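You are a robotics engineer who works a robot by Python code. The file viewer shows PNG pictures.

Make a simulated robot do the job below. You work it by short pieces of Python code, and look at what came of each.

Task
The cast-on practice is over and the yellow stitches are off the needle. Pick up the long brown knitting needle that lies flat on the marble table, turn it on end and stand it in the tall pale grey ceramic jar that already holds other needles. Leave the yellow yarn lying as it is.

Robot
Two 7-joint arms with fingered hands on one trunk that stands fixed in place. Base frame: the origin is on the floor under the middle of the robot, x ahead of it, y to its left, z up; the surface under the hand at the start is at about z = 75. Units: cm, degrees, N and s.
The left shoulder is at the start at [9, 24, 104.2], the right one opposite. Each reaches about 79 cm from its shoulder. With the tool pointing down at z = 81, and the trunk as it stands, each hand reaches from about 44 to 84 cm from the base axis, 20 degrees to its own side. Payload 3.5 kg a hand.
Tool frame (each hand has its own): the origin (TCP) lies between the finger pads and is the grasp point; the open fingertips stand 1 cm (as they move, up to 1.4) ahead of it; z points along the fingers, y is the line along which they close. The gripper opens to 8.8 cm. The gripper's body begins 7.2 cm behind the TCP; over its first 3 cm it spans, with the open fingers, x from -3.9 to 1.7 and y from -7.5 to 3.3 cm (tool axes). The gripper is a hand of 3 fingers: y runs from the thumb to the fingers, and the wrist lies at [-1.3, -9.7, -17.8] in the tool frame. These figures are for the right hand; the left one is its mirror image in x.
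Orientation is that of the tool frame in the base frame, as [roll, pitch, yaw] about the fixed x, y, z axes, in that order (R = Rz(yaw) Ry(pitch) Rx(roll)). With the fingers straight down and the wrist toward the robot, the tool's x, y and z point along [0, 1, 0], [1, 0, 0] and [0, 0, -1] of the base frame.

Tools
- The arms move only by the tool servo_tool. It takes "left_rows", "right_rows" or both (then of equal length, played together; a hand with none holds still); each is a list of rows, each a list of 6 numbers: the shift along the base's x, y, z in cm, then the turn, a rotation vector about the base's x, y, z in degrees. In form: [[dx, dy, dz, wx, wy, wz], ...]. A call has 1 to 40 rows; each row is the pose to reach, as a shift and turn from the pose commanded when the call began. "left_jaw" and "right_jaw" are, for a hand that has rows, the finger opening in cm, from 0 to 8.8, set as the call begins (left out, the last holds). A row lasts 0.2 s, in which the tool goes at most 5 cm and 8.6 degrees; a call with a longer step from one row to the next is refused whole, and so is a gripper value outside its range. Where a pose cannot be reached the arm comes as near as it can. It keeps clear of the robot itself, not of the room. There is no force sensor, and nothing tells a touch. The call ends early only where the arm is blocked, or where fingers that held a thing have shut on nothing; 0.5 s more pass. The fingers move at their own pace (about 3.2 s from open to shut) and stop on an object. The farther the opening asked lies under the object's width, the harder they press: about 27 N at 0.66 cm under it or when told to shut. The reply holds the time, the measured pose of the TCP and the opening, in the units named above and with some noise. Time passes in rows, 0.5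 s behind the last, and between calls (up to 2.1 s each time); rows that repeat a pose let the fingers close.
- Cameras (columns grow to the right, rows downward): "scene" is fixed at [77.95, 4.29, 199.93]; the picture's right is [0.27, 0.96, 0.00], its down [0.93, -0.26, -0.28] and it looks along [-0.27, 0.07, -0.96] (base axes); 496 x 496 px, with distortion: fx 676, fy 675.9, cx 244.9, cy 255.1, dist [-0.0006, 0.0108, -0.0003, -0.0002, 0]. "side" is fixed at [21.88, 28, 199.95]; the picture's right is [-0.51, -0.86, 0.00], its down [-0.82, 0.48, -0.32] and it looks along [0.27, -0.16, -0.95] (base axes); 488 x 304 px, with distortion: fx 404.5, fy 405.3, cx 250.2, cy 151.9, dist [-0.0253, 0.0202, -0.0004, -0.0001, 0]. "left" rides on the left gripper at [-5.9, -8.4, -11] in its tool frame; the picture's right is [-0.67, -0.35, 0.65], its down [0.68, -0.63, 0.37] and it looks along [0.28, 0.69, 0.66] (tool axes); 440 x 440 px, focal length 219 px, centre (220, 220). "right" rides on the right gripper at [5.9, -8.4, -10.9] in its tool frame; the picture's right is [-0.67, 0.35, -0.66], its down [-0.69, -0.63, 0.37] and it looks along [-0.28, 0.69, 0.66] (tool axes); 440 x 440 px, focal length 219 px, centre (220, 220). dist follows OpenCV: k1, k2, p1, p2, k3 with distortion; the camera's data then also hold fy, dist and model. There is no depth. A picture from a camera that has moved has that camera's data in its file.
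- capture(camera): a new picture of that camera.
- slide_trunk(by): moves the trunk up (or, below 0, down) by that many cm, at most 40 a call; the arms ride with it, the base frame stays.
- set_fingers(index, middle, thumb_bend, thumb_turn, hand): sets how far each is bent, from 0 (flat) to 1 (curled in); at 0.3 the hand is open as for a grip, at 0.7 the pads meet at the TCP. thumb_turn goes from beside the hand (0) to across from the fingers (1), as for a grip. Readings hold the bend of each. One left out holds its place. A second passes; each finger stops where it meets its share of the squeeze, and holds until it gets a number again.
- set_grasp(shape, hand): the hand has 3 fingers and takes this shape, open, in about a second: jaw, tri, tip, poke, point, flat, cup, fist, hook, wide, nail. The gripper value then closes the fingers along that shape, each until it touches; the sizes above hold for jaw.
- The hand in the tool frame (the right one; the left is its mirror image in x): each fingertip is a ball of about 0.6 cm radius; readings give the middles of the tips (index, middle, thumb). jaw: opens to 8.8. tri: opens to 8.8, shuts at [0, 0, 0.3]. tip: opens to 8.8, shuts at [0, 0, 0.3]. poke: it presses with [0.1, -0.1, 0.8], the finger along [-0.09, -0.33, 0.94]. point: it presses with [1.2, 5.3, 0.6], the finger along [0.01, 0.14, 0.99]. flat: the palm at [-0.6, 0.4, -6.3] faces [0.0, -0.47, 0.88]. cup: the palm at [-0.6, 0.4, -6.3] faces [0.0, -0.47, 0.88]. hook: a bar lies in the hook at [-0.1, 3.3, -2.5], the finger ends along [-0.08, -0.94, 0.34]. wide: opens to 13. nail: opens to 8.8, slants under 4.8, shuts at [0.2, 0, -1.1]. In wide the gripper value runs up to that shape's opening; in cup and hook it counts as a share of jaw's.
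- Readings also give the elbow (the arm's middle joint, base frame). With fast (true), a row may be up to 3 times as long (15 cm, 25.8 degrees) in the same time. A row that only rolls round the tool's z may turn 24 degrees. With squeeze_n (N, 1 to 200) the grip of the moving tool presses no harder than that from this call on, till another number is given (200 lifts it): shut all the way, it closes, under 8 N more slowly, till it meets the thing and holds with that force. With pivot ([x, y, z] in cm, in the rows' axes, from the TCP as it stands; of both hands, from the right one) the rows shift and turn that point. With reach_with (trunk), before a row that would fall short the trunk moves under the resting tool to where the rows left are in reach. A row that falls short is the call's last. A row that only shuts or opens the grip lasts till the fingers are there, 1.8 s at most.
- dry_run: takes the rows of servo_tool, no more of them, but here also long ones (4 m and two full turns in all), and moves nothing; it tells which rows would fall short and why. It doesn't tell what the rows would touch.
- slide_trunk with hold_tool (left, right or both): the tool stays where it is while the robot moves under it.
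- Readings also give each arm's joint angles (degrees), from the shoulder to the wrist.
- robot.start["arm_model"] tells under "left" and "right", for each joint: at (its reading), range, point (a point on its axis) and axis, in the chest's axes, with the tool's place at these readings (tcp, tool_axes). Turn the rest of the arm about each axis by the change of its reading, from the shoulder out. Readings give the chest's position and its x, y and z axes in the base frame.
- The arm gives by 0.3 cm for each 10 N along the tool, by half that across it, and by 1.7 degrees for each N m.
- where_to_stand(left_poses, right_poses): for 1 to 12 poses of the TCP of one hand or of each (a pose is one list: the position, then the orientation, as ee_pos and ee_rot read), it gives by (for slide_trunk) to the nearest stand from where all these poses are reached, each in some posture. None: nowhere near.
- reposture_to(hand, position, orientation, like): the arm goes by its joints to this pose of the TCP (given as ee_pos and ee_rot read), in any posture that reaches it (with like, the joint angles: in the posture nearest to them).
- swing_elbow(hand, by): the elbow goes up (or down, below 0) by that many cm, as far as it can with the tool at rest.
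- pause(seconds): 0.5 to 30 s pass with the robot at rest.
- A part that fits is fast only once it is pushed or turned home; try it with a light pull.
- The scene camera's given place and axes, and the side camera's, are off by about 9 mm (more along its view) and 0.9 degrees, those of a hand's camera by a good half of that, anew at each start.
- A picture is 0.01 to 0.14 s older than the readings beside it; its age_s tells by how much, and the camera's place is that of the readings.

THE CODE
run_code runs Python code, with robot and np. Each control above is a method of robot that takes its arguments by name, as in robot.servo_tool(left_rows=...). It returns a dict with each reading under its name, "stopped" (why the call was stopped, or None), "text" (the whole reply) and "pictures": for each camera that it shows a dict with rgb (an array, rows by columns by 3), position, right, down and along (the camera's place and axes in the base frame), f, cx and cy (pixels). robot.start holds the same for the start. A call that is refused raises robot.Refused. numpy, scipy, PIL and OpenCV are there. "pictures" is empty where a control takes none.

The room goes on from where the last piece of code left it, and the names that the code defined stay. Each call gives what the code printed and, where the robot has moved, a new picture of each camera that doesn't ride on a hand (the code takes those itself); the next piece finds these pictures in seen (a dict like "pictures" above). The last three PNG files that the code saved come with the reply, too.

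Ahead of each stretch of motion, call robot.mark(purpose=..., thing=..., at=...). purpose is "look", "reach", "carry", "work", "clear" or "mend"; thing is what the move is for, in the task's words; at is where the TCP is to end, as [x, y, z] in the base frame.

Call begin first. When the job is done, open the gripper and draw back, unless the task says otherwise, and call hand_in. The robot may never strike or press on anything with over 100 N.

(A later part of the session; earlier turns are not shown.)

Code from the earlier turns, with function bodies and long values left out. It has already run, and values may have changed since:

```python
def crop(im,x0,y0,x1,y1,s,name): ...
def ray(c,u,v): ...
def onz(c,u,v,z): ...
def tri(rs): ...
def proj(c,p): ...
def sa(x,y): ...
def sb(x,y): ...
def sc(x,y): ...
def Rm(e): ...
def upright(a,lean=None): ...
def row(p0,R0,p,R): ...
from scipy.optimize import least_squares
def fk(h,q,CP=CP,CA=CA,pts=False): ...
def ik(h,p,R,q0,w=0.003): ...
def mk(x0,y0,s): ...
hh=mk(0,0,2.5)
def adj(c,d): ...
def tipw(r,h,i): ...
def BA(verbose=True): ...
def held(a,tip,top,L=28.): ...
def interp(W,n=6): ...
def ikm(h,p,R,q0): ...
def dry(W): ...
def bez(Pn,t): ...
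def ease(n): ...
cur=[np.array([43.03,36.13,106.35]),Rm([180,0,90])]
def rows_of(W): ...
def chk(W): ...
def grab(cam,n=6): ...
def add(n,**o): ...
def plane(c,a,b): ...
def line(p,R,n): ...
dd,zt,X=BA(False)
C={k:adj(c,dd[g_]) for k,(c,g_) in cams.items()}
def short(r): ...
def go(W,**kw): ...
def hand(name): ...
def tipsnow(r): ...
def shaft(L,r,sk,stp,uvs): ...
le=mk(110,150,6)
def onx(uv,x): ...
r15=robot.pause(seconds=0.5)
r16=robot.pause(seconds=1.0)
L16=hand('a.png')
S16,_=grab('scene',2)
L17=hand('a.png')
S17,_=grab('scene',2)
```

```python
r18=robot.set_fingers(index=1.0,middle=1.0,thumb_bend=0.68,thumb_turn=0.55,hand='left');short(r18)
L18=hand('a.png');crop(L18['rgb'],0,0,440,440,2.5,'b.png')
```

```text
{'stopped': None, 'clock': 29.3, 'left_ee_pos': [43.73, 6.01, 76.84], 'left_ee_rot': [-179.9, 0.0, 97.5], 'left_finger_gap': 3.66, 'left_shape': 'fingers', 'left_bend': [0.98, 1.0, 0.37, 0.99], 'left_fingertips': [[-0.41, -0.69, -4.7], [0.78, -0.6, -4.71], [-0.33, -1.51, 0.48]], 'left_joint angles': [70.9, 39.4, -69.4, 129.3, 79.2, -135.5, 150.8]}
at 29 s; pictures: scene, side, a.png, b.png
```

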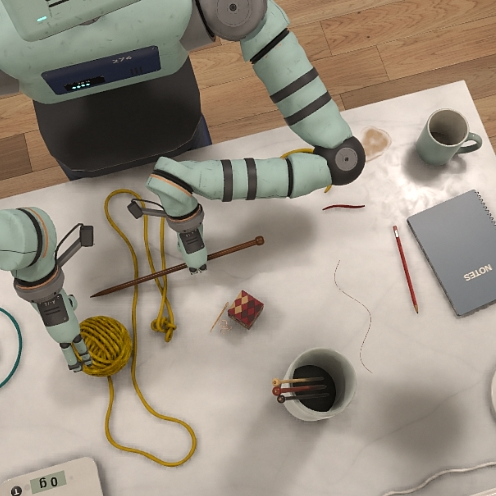

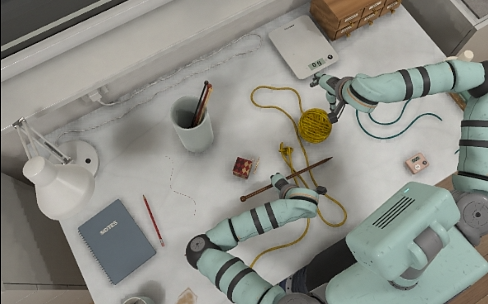

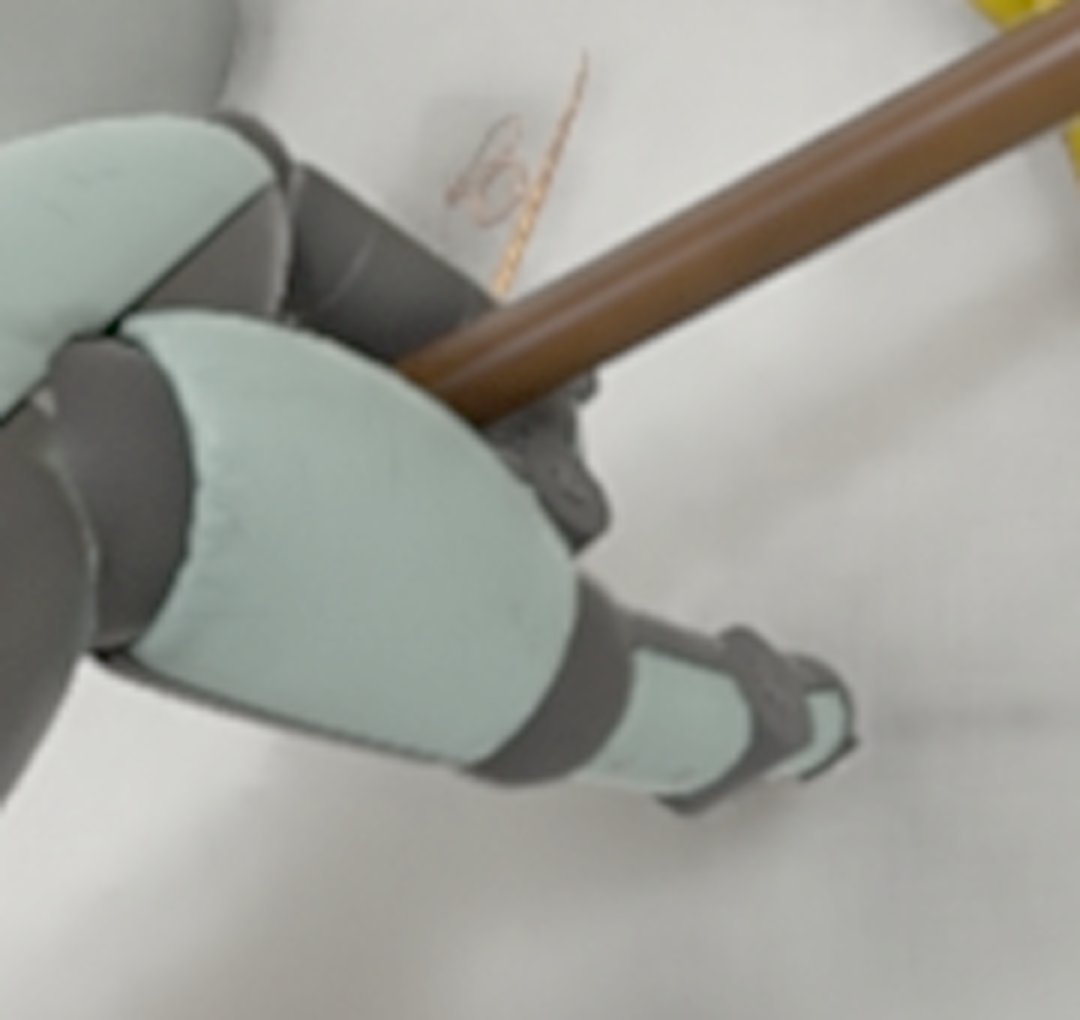

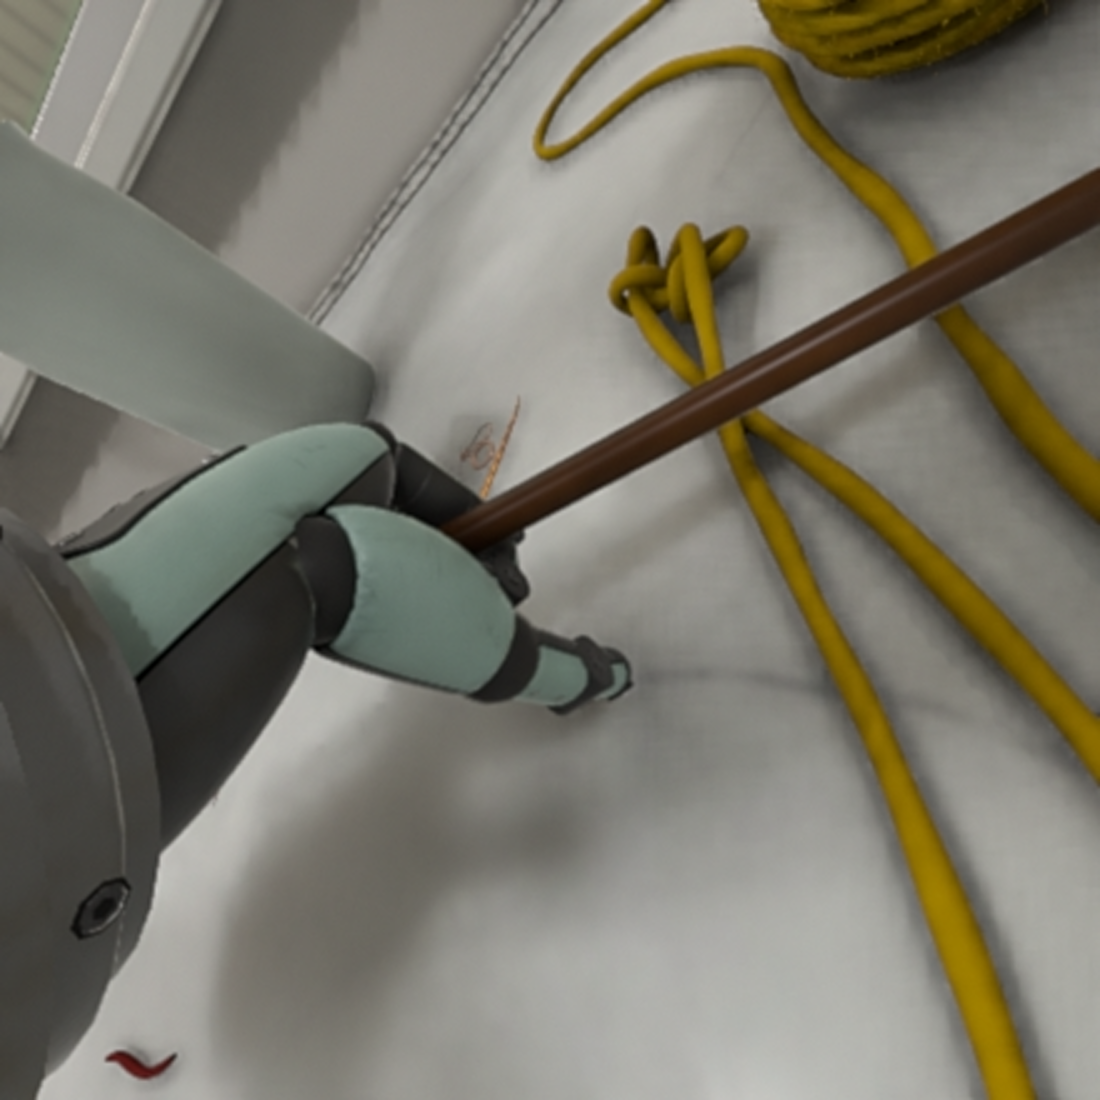

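```python
print(tipsnow(r18))
L19=hand('a.png')
S19,_=grab('scene',2);D19,_=grab('side',2)
crop(S19['rgb'],70,170,290,390,5,'b.png');crop(D19['rgb'],0,70,240,290,4.5,'c.png')
print(robot.capture(camera='left').keys())
```

```text
[[-0.55 -0.51 -4.66]
 [ 0.77 -0.54 -4.76]
 [-0.43 -1.4   0.54]]
dict_keys(['stopped', 'text', 'taken', 'pictures'])
at 29 s; pictures: scene, side, a.png, b.png, c.png
```

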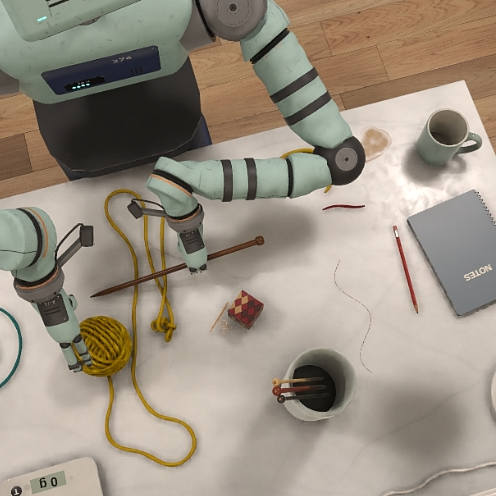

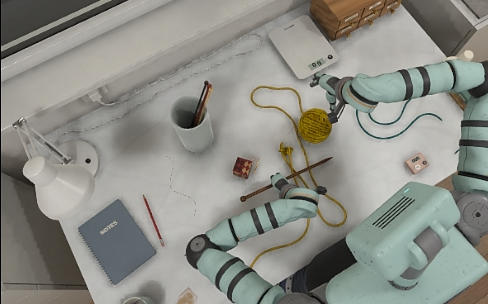

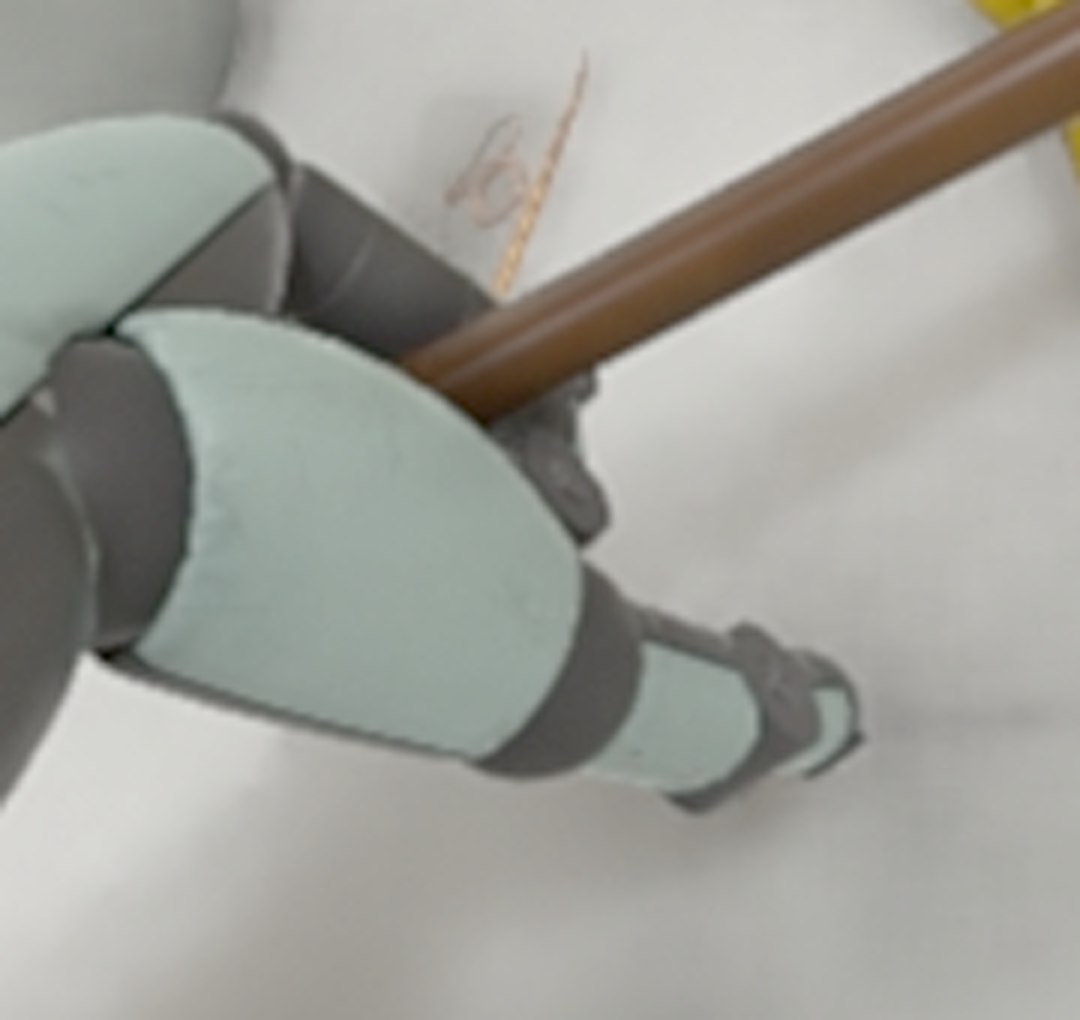

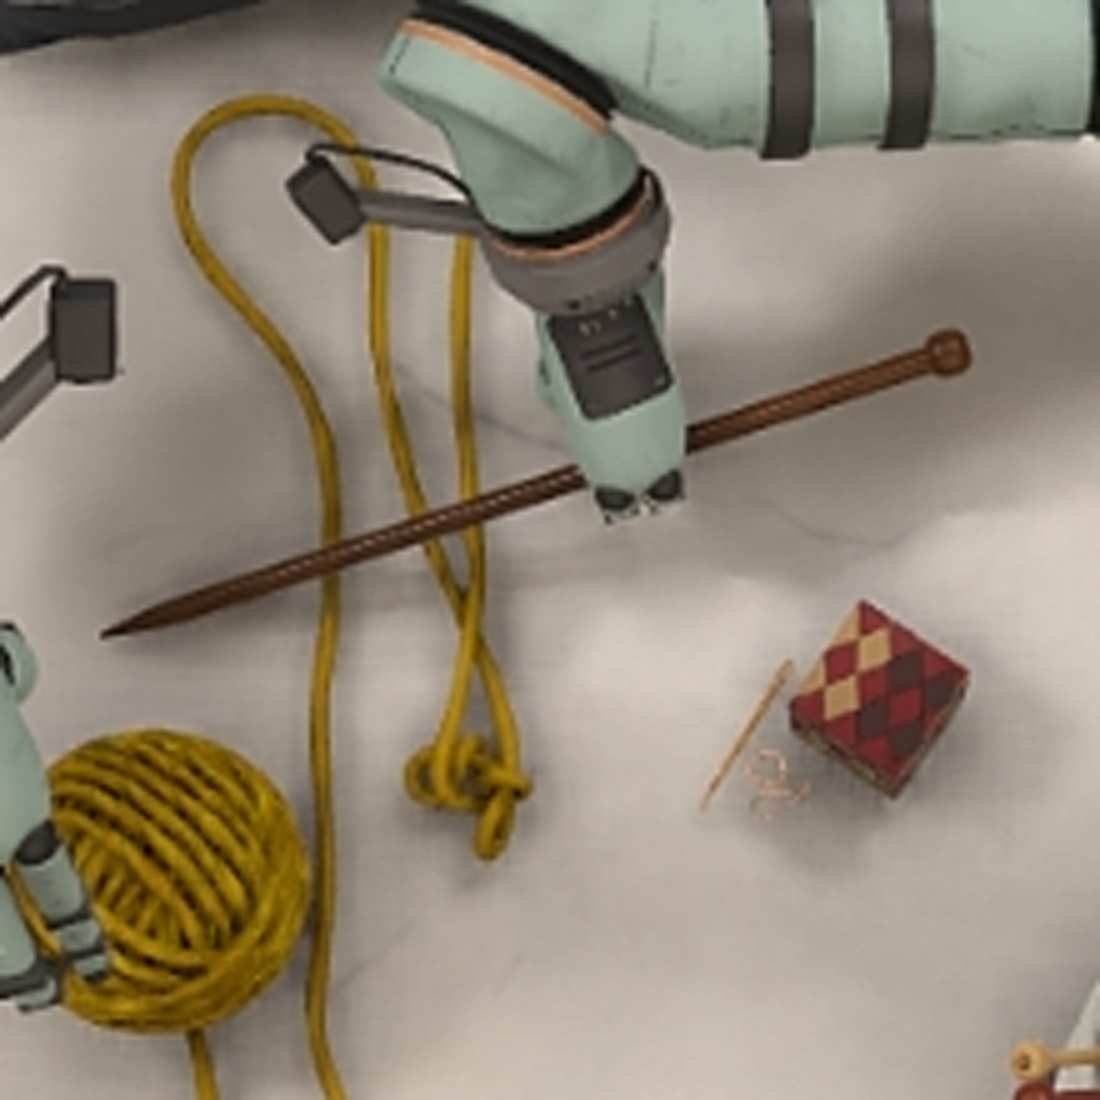

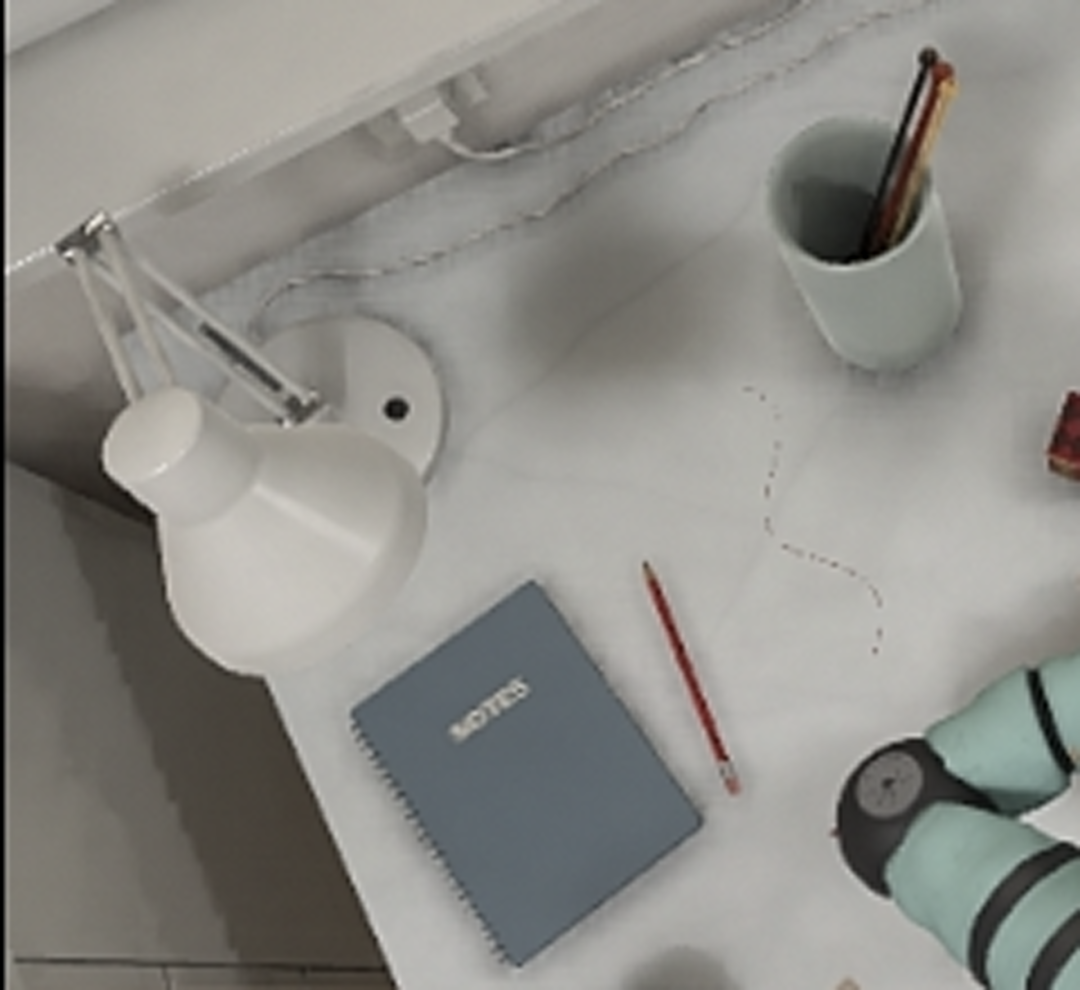

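```python
r20=robot.set_fingers(thumb_turn=0.35,hand='left');short(r20)
L20=hand('a.png');crop(L20['rgb'],0,0,440,440,2.5,'b.png')
S20,_=grab('scene',2);crop(S20['rgb'],70,170,290,390,5,'c.png')
```

```text
{'stopped': None, 'clock': 30.8, 'left_ee_pos': [43.73, 6.01, 76.84], 'left_ee_rot': [-179.9, 0.0, 97.4], 'left_finger_gap': 4.17, 'left_shape': 'fingers', 'left_bend': [1.0, 1.0, 0.34, 0.79], 'left_fingertips': [[-0.63, -0.5, -4.84], [0.78, -0.6, -4.71], [-2.61, -2.01, 0.29]], 'left_joint angles': [70.9, 39.4, -69.4, 129.3, 79.2, -135.5, 150.8]}
at 31 s; pictures: scene, side, a.png, b.png, c.png
```

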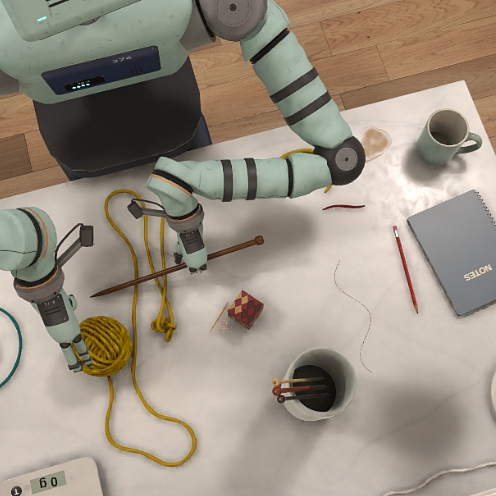

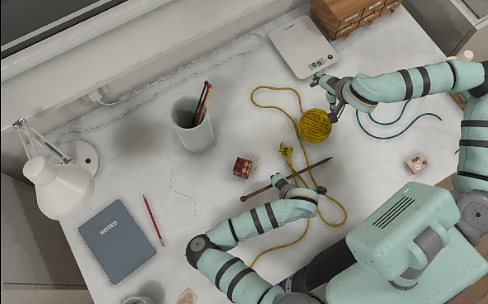

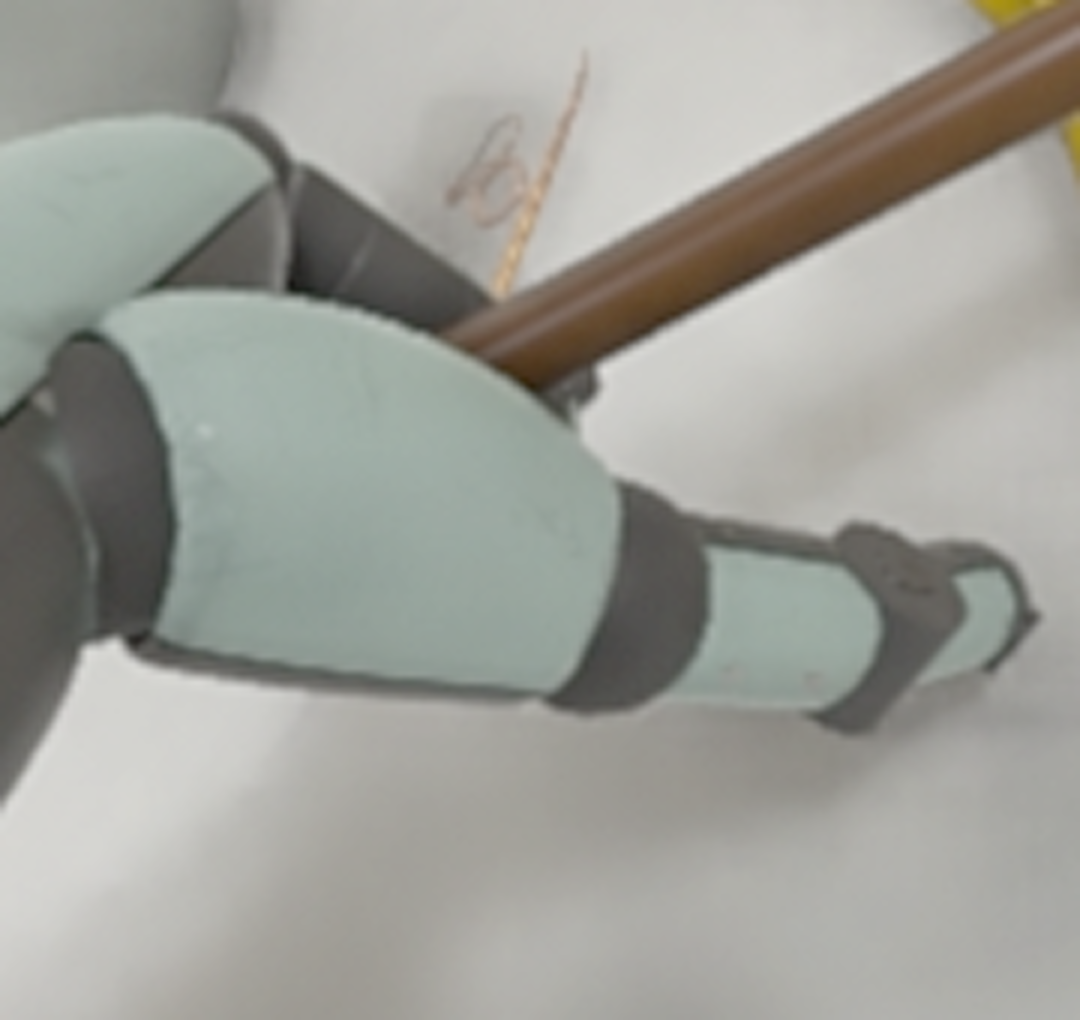

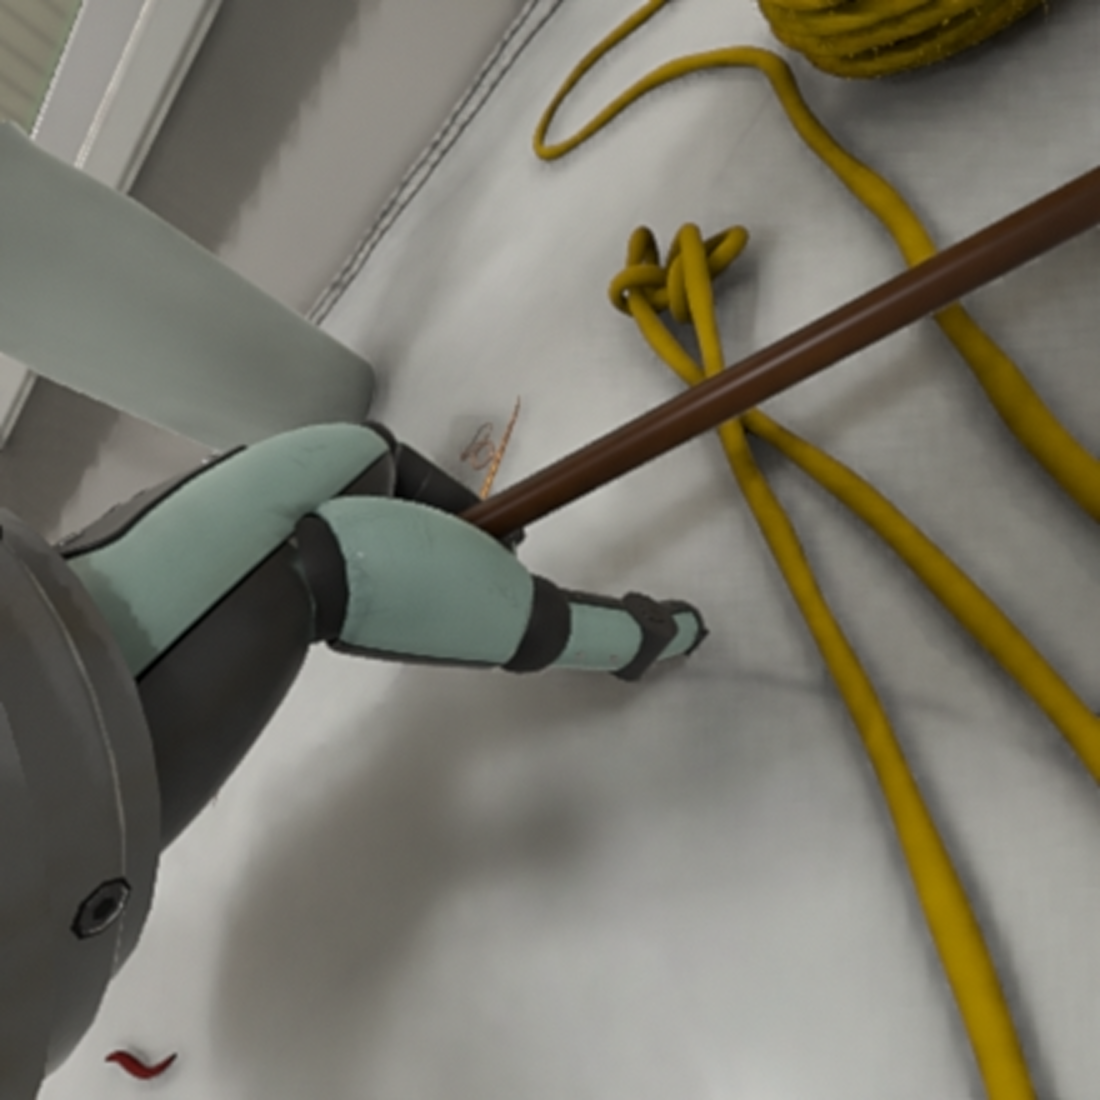

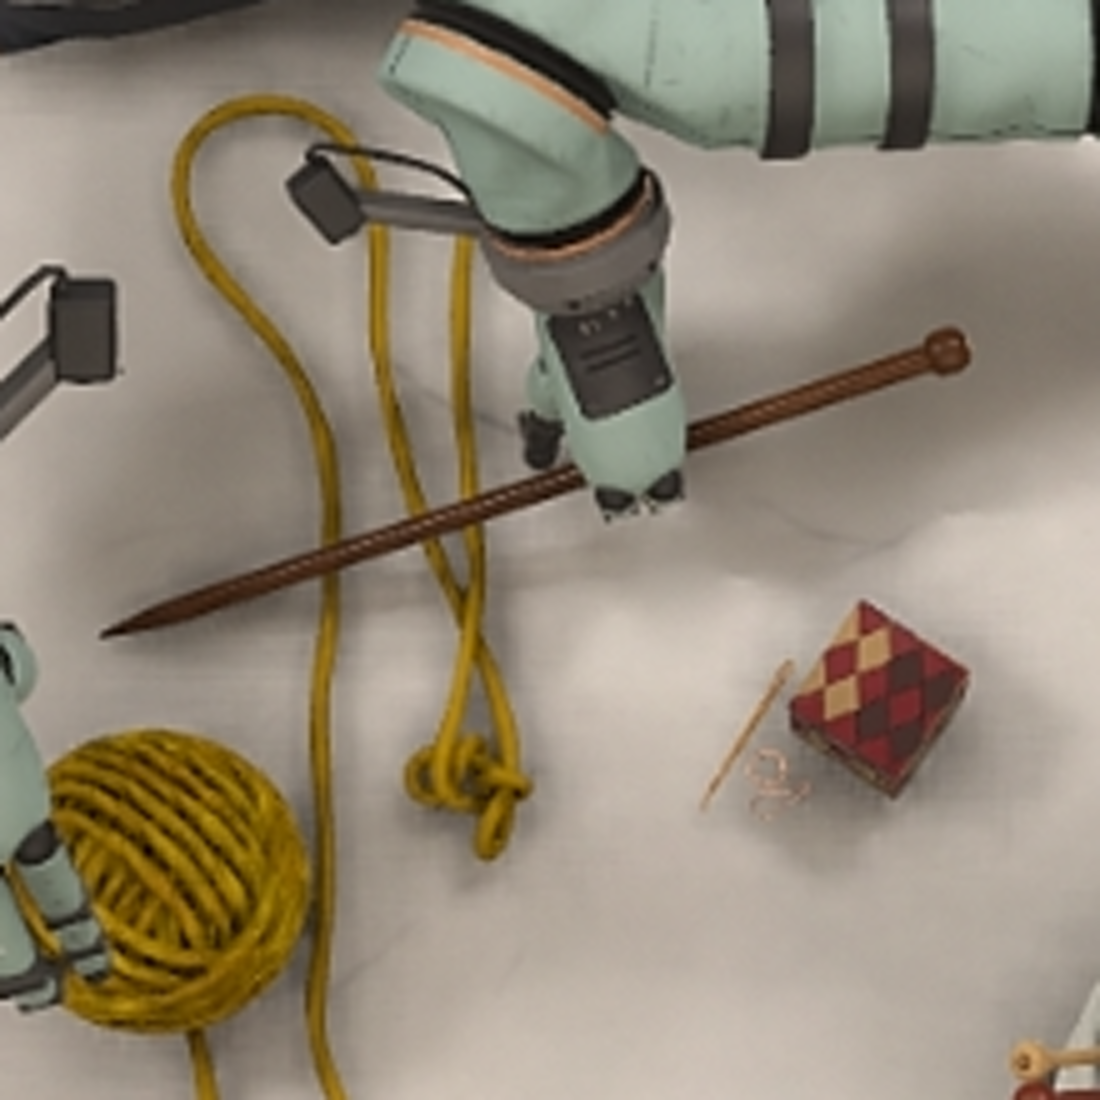

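```python
print(tipsnow(r20))
L21=hand('a.png')
shaft(L20,r20,sa(948,351),sa(100,637),[le(560,335),le(800,195),le(1050,62),hh(1090,197)])
c=adj(L20,dd['L'])
for n,uv,xs in [('tMCP',(630,595),(-1.3,-1.8,-2.3)),('tIP',(880,620),(-2,-2.4)),('CMC',(130,490),(-0.5,-1))]:print(n,[onx(le(*uv),x) for x in xs])
```

```text
[[-0.56 -0.41 -4.76]
 [ 0.77 -0.54 -4.76]
 [-2.58 -1.98  0.34]]
knob [44.92 18.27 84.96] tip [ 44.41 -14.55  74.82] len 34.35400124617155 at x=0 [ 0.    1.   -4.37] dir [ 0.95  0.14 -0.3 ]
  tip->axis [0.   1.41 0.66] 1.5564735476160247
  tip->axis [-0.2   1.68  0.15] 1.7023008256287913
  tip->axis [-1.42  2.43 -3.41] 4.41399727897138
tMCP [array([-1.3 , -2.2 , -3.61]), array([-1.8 , -2.95, -4.46]), array([-2.3 , -3.7 , -5.32])]
tIP [array([-2.  , -2.06, -0.58]), array([-2.4 , -2.78, -1.7 ])]
CMC [array([-0.5 , -2.  , -7.66]), array([-1.  , -2.66, -8.  ])]
at 31 s; pictures: scene, side, a.png
```

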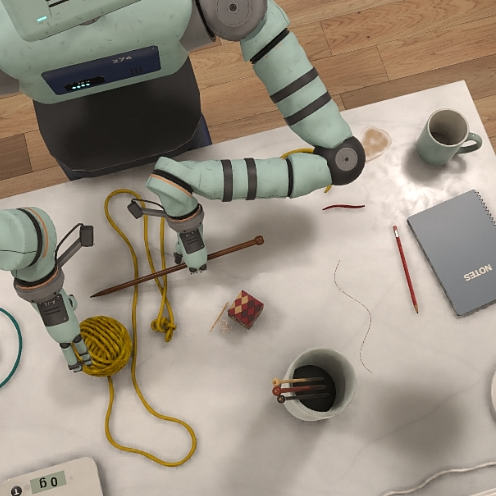

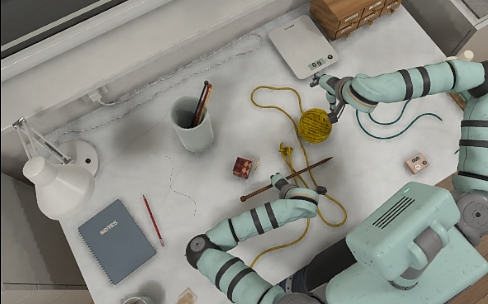

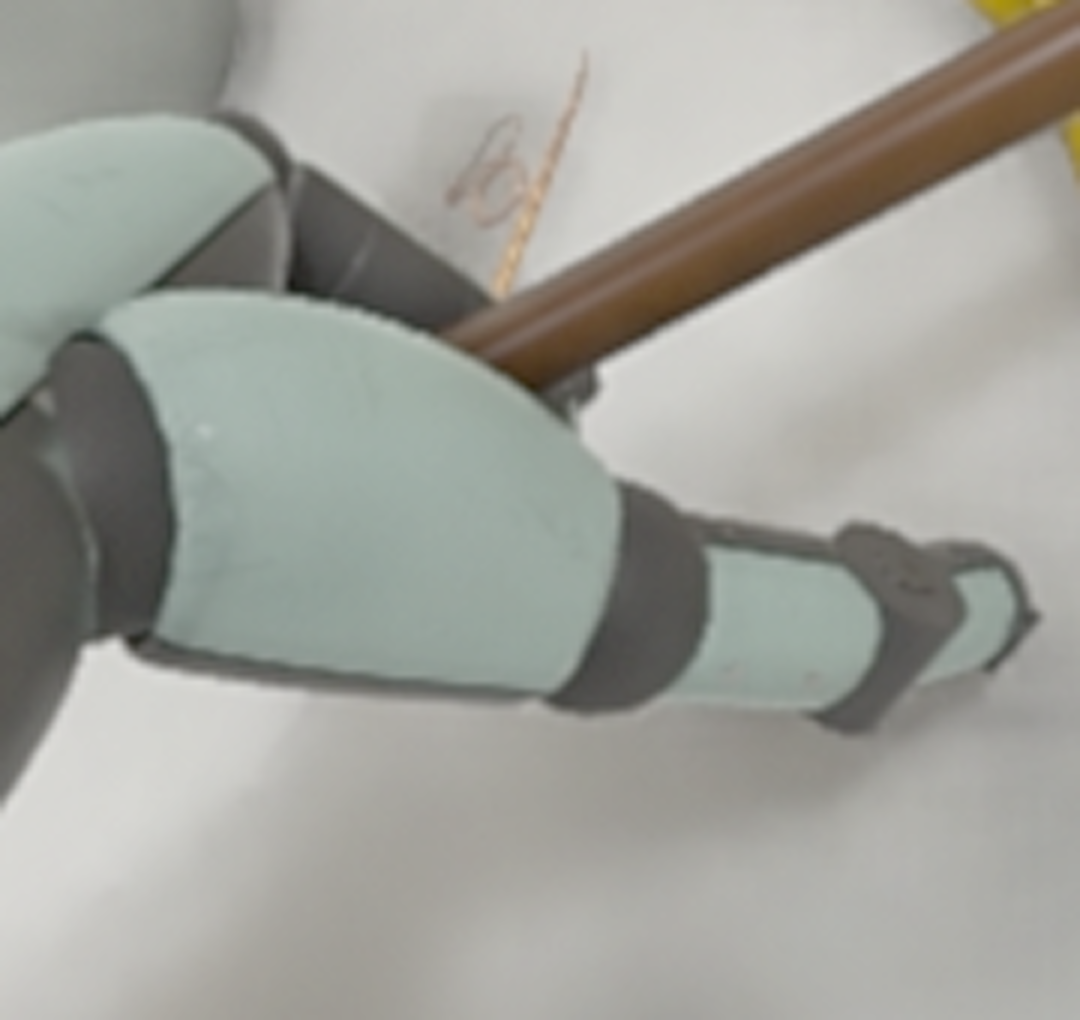

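```python
r22=robot.set_fingers(thumb_bend=1.0,thumb_turn=0.2,hand='left');short(r22)
L22=hand('a.png');crop(L22['rgb'],0,0,440,440,2.5,'b.png')
S22,_=grab('scene',2);crop(S22['rgb'],70,170,290,390,5,'c.png')
```

```text
{'stopped': None, 'clock': 32.1, 'left_ee_pos': [43.73, 6.01, 76.84], 'left_ee_rot': [-179.9, 0.0, 97.4], 'left_finger_gap': 3.53, 'left_shape': 'fingers', 'left_bend': [1.0, 1.0, 0.91, 0.74], 'left_fingertips': [[-0.48, -0.58, -4.93], [0.78, -0.6, -4.71], [-3.03, 1.09, -0.86]], 'left_joint angles': [70.9, 39.4, -69.4, 129.3, 79.2, -135.5, 150.8]}
at 32 s; pictures: scene, side, a.png, b.png, c.png
```

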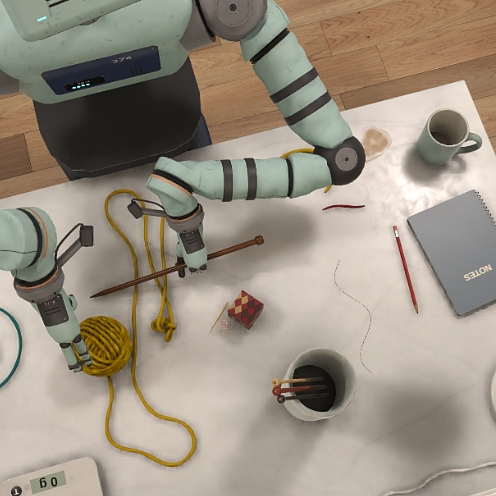

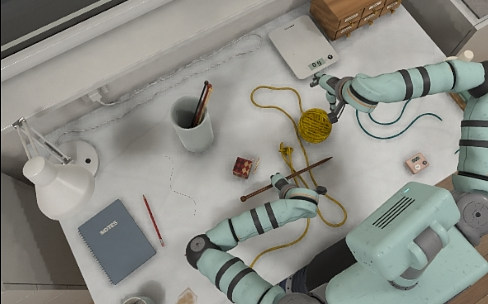

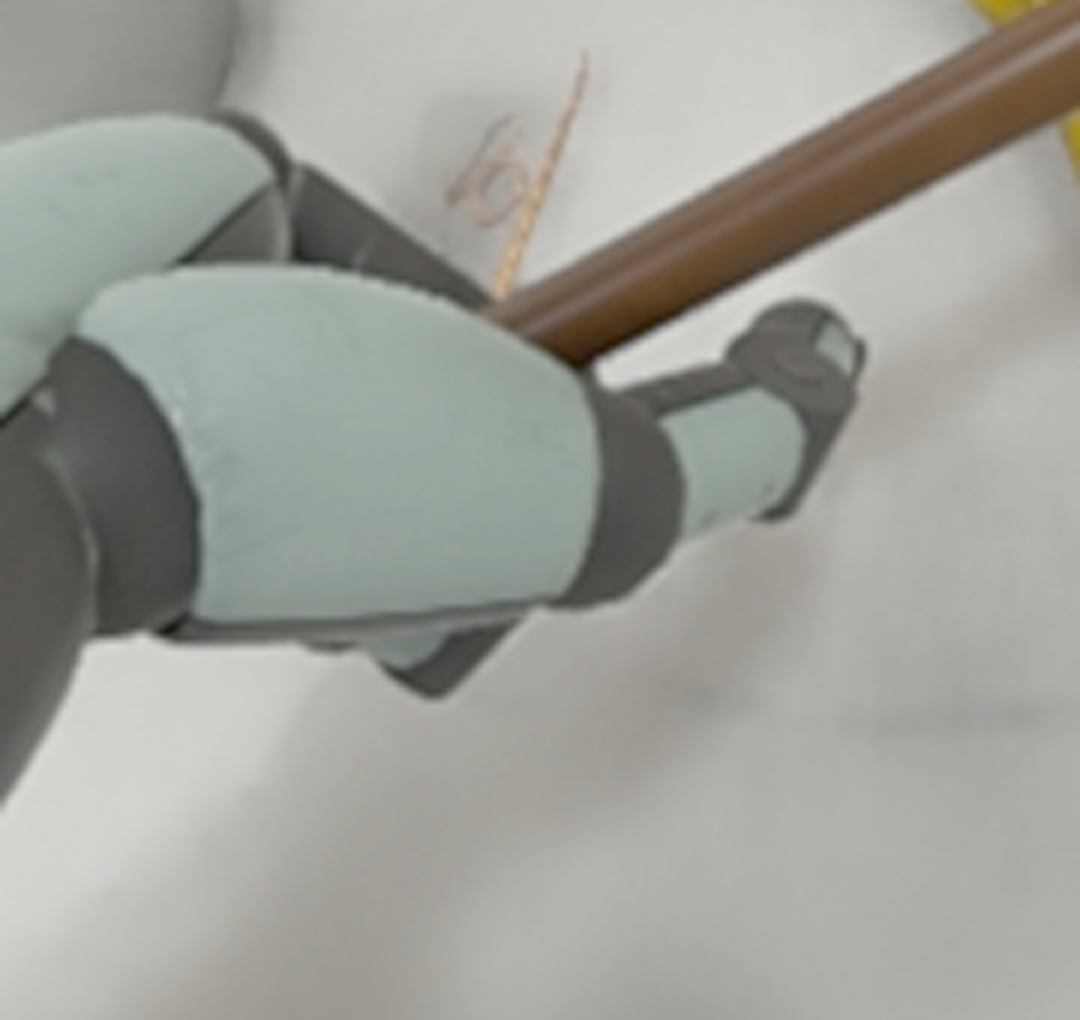

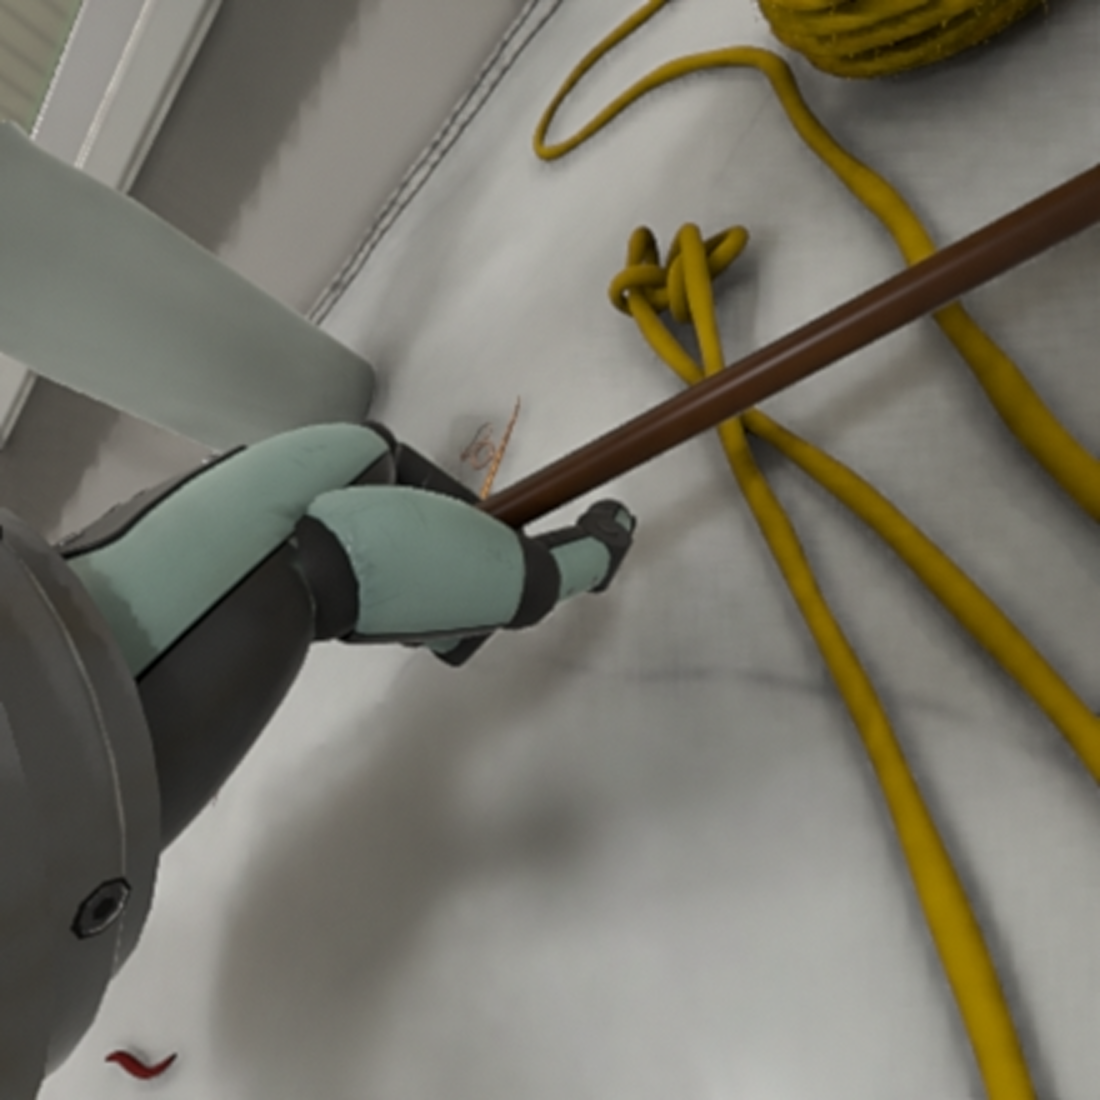

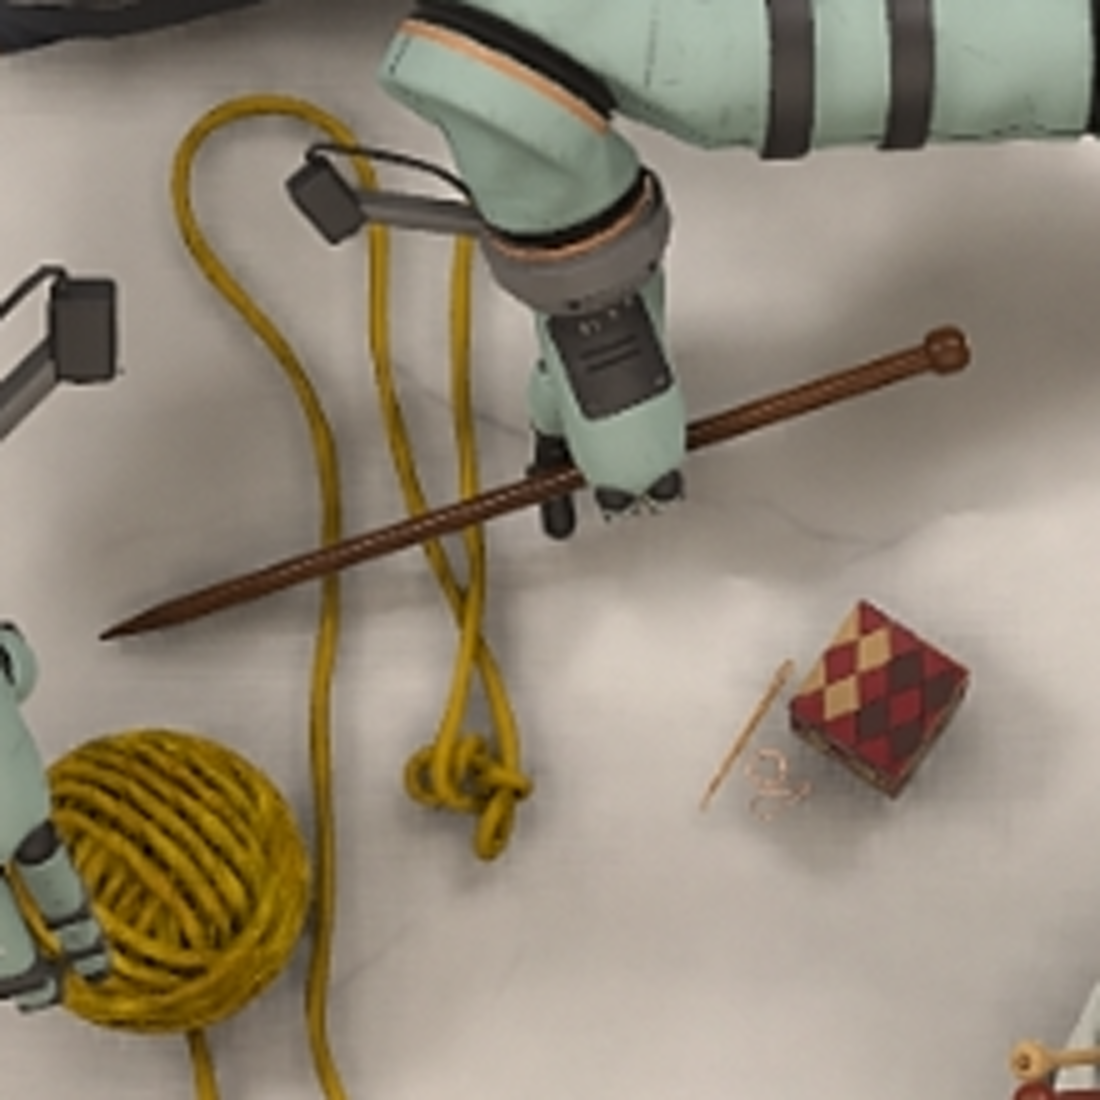

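```python
print(tipsnow(r22))
L23=hand('a.png')
```

```text
[[-0.56 -0.41 -4.86]
 [ 0.77 -0.54 -4.76]
 [-3.    1.29 -0.86]]
at 32 s; pictures: scene, side, a.png
```

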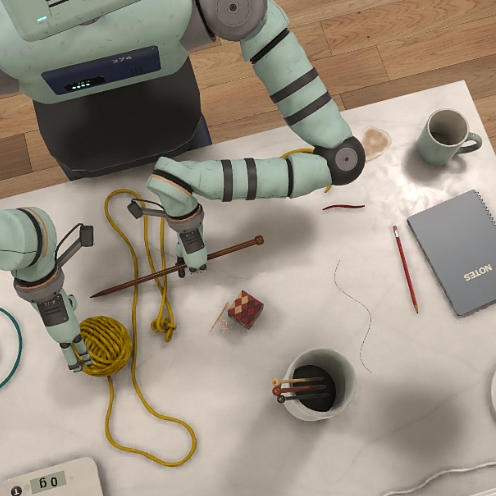

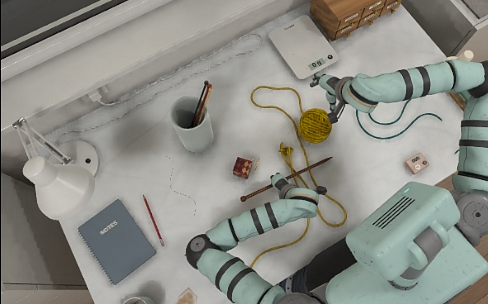

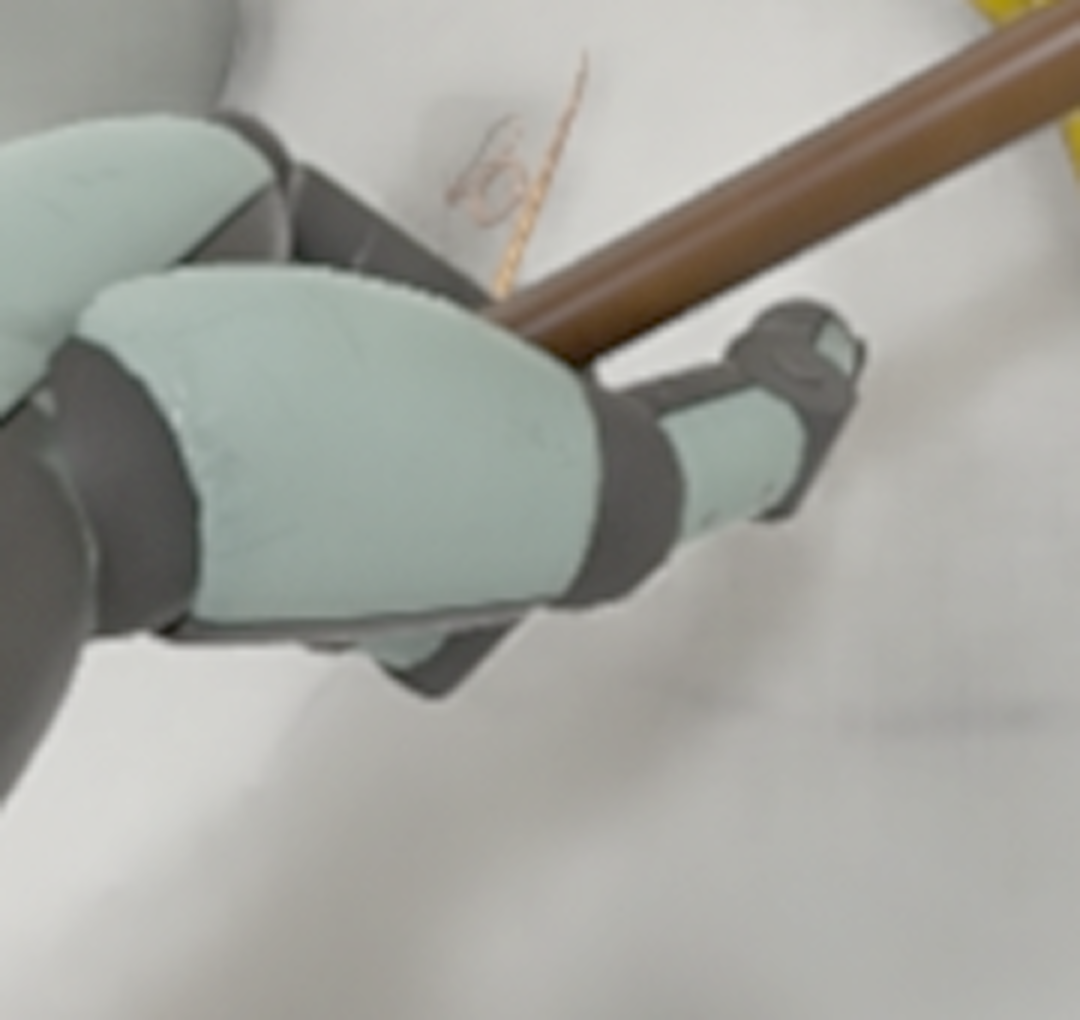

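```python
HP=np.array([-0.5,0.5,-4.4])   # hold point in tool frame
off=cur[0]-np.array(r22['left_ee_pos']);print(off)
def pose(hp,psi,beta,rho):
    R=Rm([180-rho,-beta,psi]);return np.array(hp,float)-R.apply(HP)+off,R
h0=np.array(r22['left_ee_pos'])+cur[1].apply(HP);print(h0)
# jar, refit
print(tri([ray(C['S'],*sc(510,437)),ray(C['D'],*sb(197,265)),ray(C['L'],*hh(682,222)),ray(C['L1'],*hh(195,195))]))
rim=np.array([onz(C['S'],*sc(*uv),94.3) for uv in [(510,190),(748,440),(510,682),(275,440),(680,265),(340,265),(680,612),(345,612)]])
def circ(p):
    s=least_squares(lambda v:np.linalg.norm(p[:,:2]-v[:2],axis=1)-v[2],[72,20,5]);return s.x,np.abs(s.fun).max()
print('rim outer',circ(rim))
fl=np.array([onz(C['S'],*sc(*uv),75.8) for uv in [(320,345),(420,315),(540,370),(602,500),(560,625)]]);print('floor',circ(fl))
print([onz(C['S'],*sc(*uv),75.8) for uv in [(520,405),(538,467),(555,520)]],[X[n] for n in('tan','red','black')])
for rho in (45,55,65):
    W=[pose(h0+[0.5,2,5],96,-14,0),pose([55,25,97],92,-12,25),pose([64,37,103],90,-5,rho),pose([69.6,37,102.5],90,0,rho),pose([69.6,32,103],90,20,rho),pose([69.6,25,99],90,50,rho),pose([69.6,25,99],90,68,rho),pose([60,24,101],90,68,rho)]
    print(rho,chk(W))
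```

```text
[ 0.24  0.13 -0.14]
[44.29  5.58 81.24]
(array([72.09, 20.12, 94.52]), [0.35, 0.05, 0.42, 0.27])
rim outer (array([72.24, 20.47,  5.3 ]), np.float64(0.08472372548100005))
floor (array([72.2 , 20.26,  4.73]), np.float64(0.05814924625946283))
[array([70.55, 23.52, 75.8 ]), array([72.19, 23.49, 75.8 ]), array([73.59, 23.52, 75.8 ])] [array([ 71.06,  12.76, 103.38]), array([ 72.22,  12.53, 103.05]), array([ 73.46,  12.79, 103.31])]
45 every row is in reach
55 every row is in reach
65 every row is in reach
at 32 s; pictures: scene, side
```

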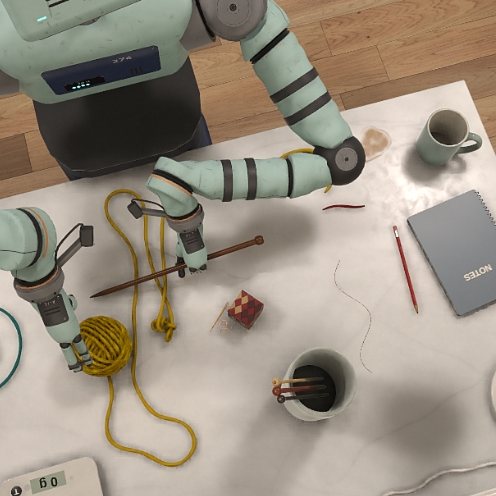

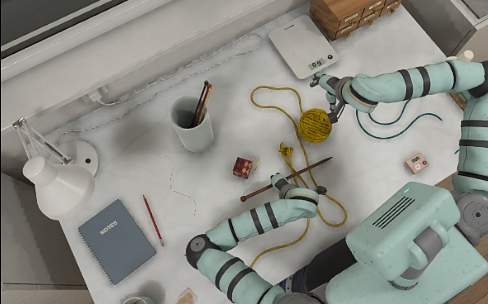

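```python
state=np.r_[h0,np.degrees(cur[1].as_euler('xyz'))[2],0,0]
def path(ctrl,n):
    return [pose(s[:3],*s[3:]) for s in (bez([state]+ctrl,t) for t in ease(n))]
s1=np.r_[h0+[0.3,1.5,4],96,-16,0]
W=path([s1],9);t=chk(W);print(t,rows_of(W)[0])
if t.startswith('every'):
    robot.mark(purpose='carry',thing='long brown knitting needle, into the tall pale grey jar',at=[73.0,27.0,99.0])
    r24=go(W);state=s1
    L24,_=grab('left',2);crop(L24['rgb'],0,0,440,440,2.5,'a.png')
    S24,_=grab('scene',2);crop(S24['rgb'],70,170,290,390,5,'b.png')
    D24,_=grab('side',2);crop(D24['rgb'],150,60,370,260,5,'c.png')
```

```text
every row is in reach [0.015807840435776654, 0.009990655673296267, 0.13258776300391162, -0.5444506315053967, -0.06813038599686287, -0.039521323419939414]
{'stopped': None, 'clock': 34.4, 'left_ee_pos': [44.29, 6.21, 80.96], 'left_ee_rot': [-179.8, 15.7, 96.2], 'left_finger_gap': 2.79, 'left_shape': 'fingers', 'left_bend': [1.0, 1.0, 1.0, 0.79], 'left_fingertips': [[-0.41, -0.37, -4.78], [0.78, -0.6, -4.71], [-2.12, 2.52, -2.21]], 'left_joint angles': [65.1, 48.5, -58.6, 137.2, 68.4, -115.4, 139.5]}
at 34 s; pictures: scene, side, a.png, b.png, c.png
```

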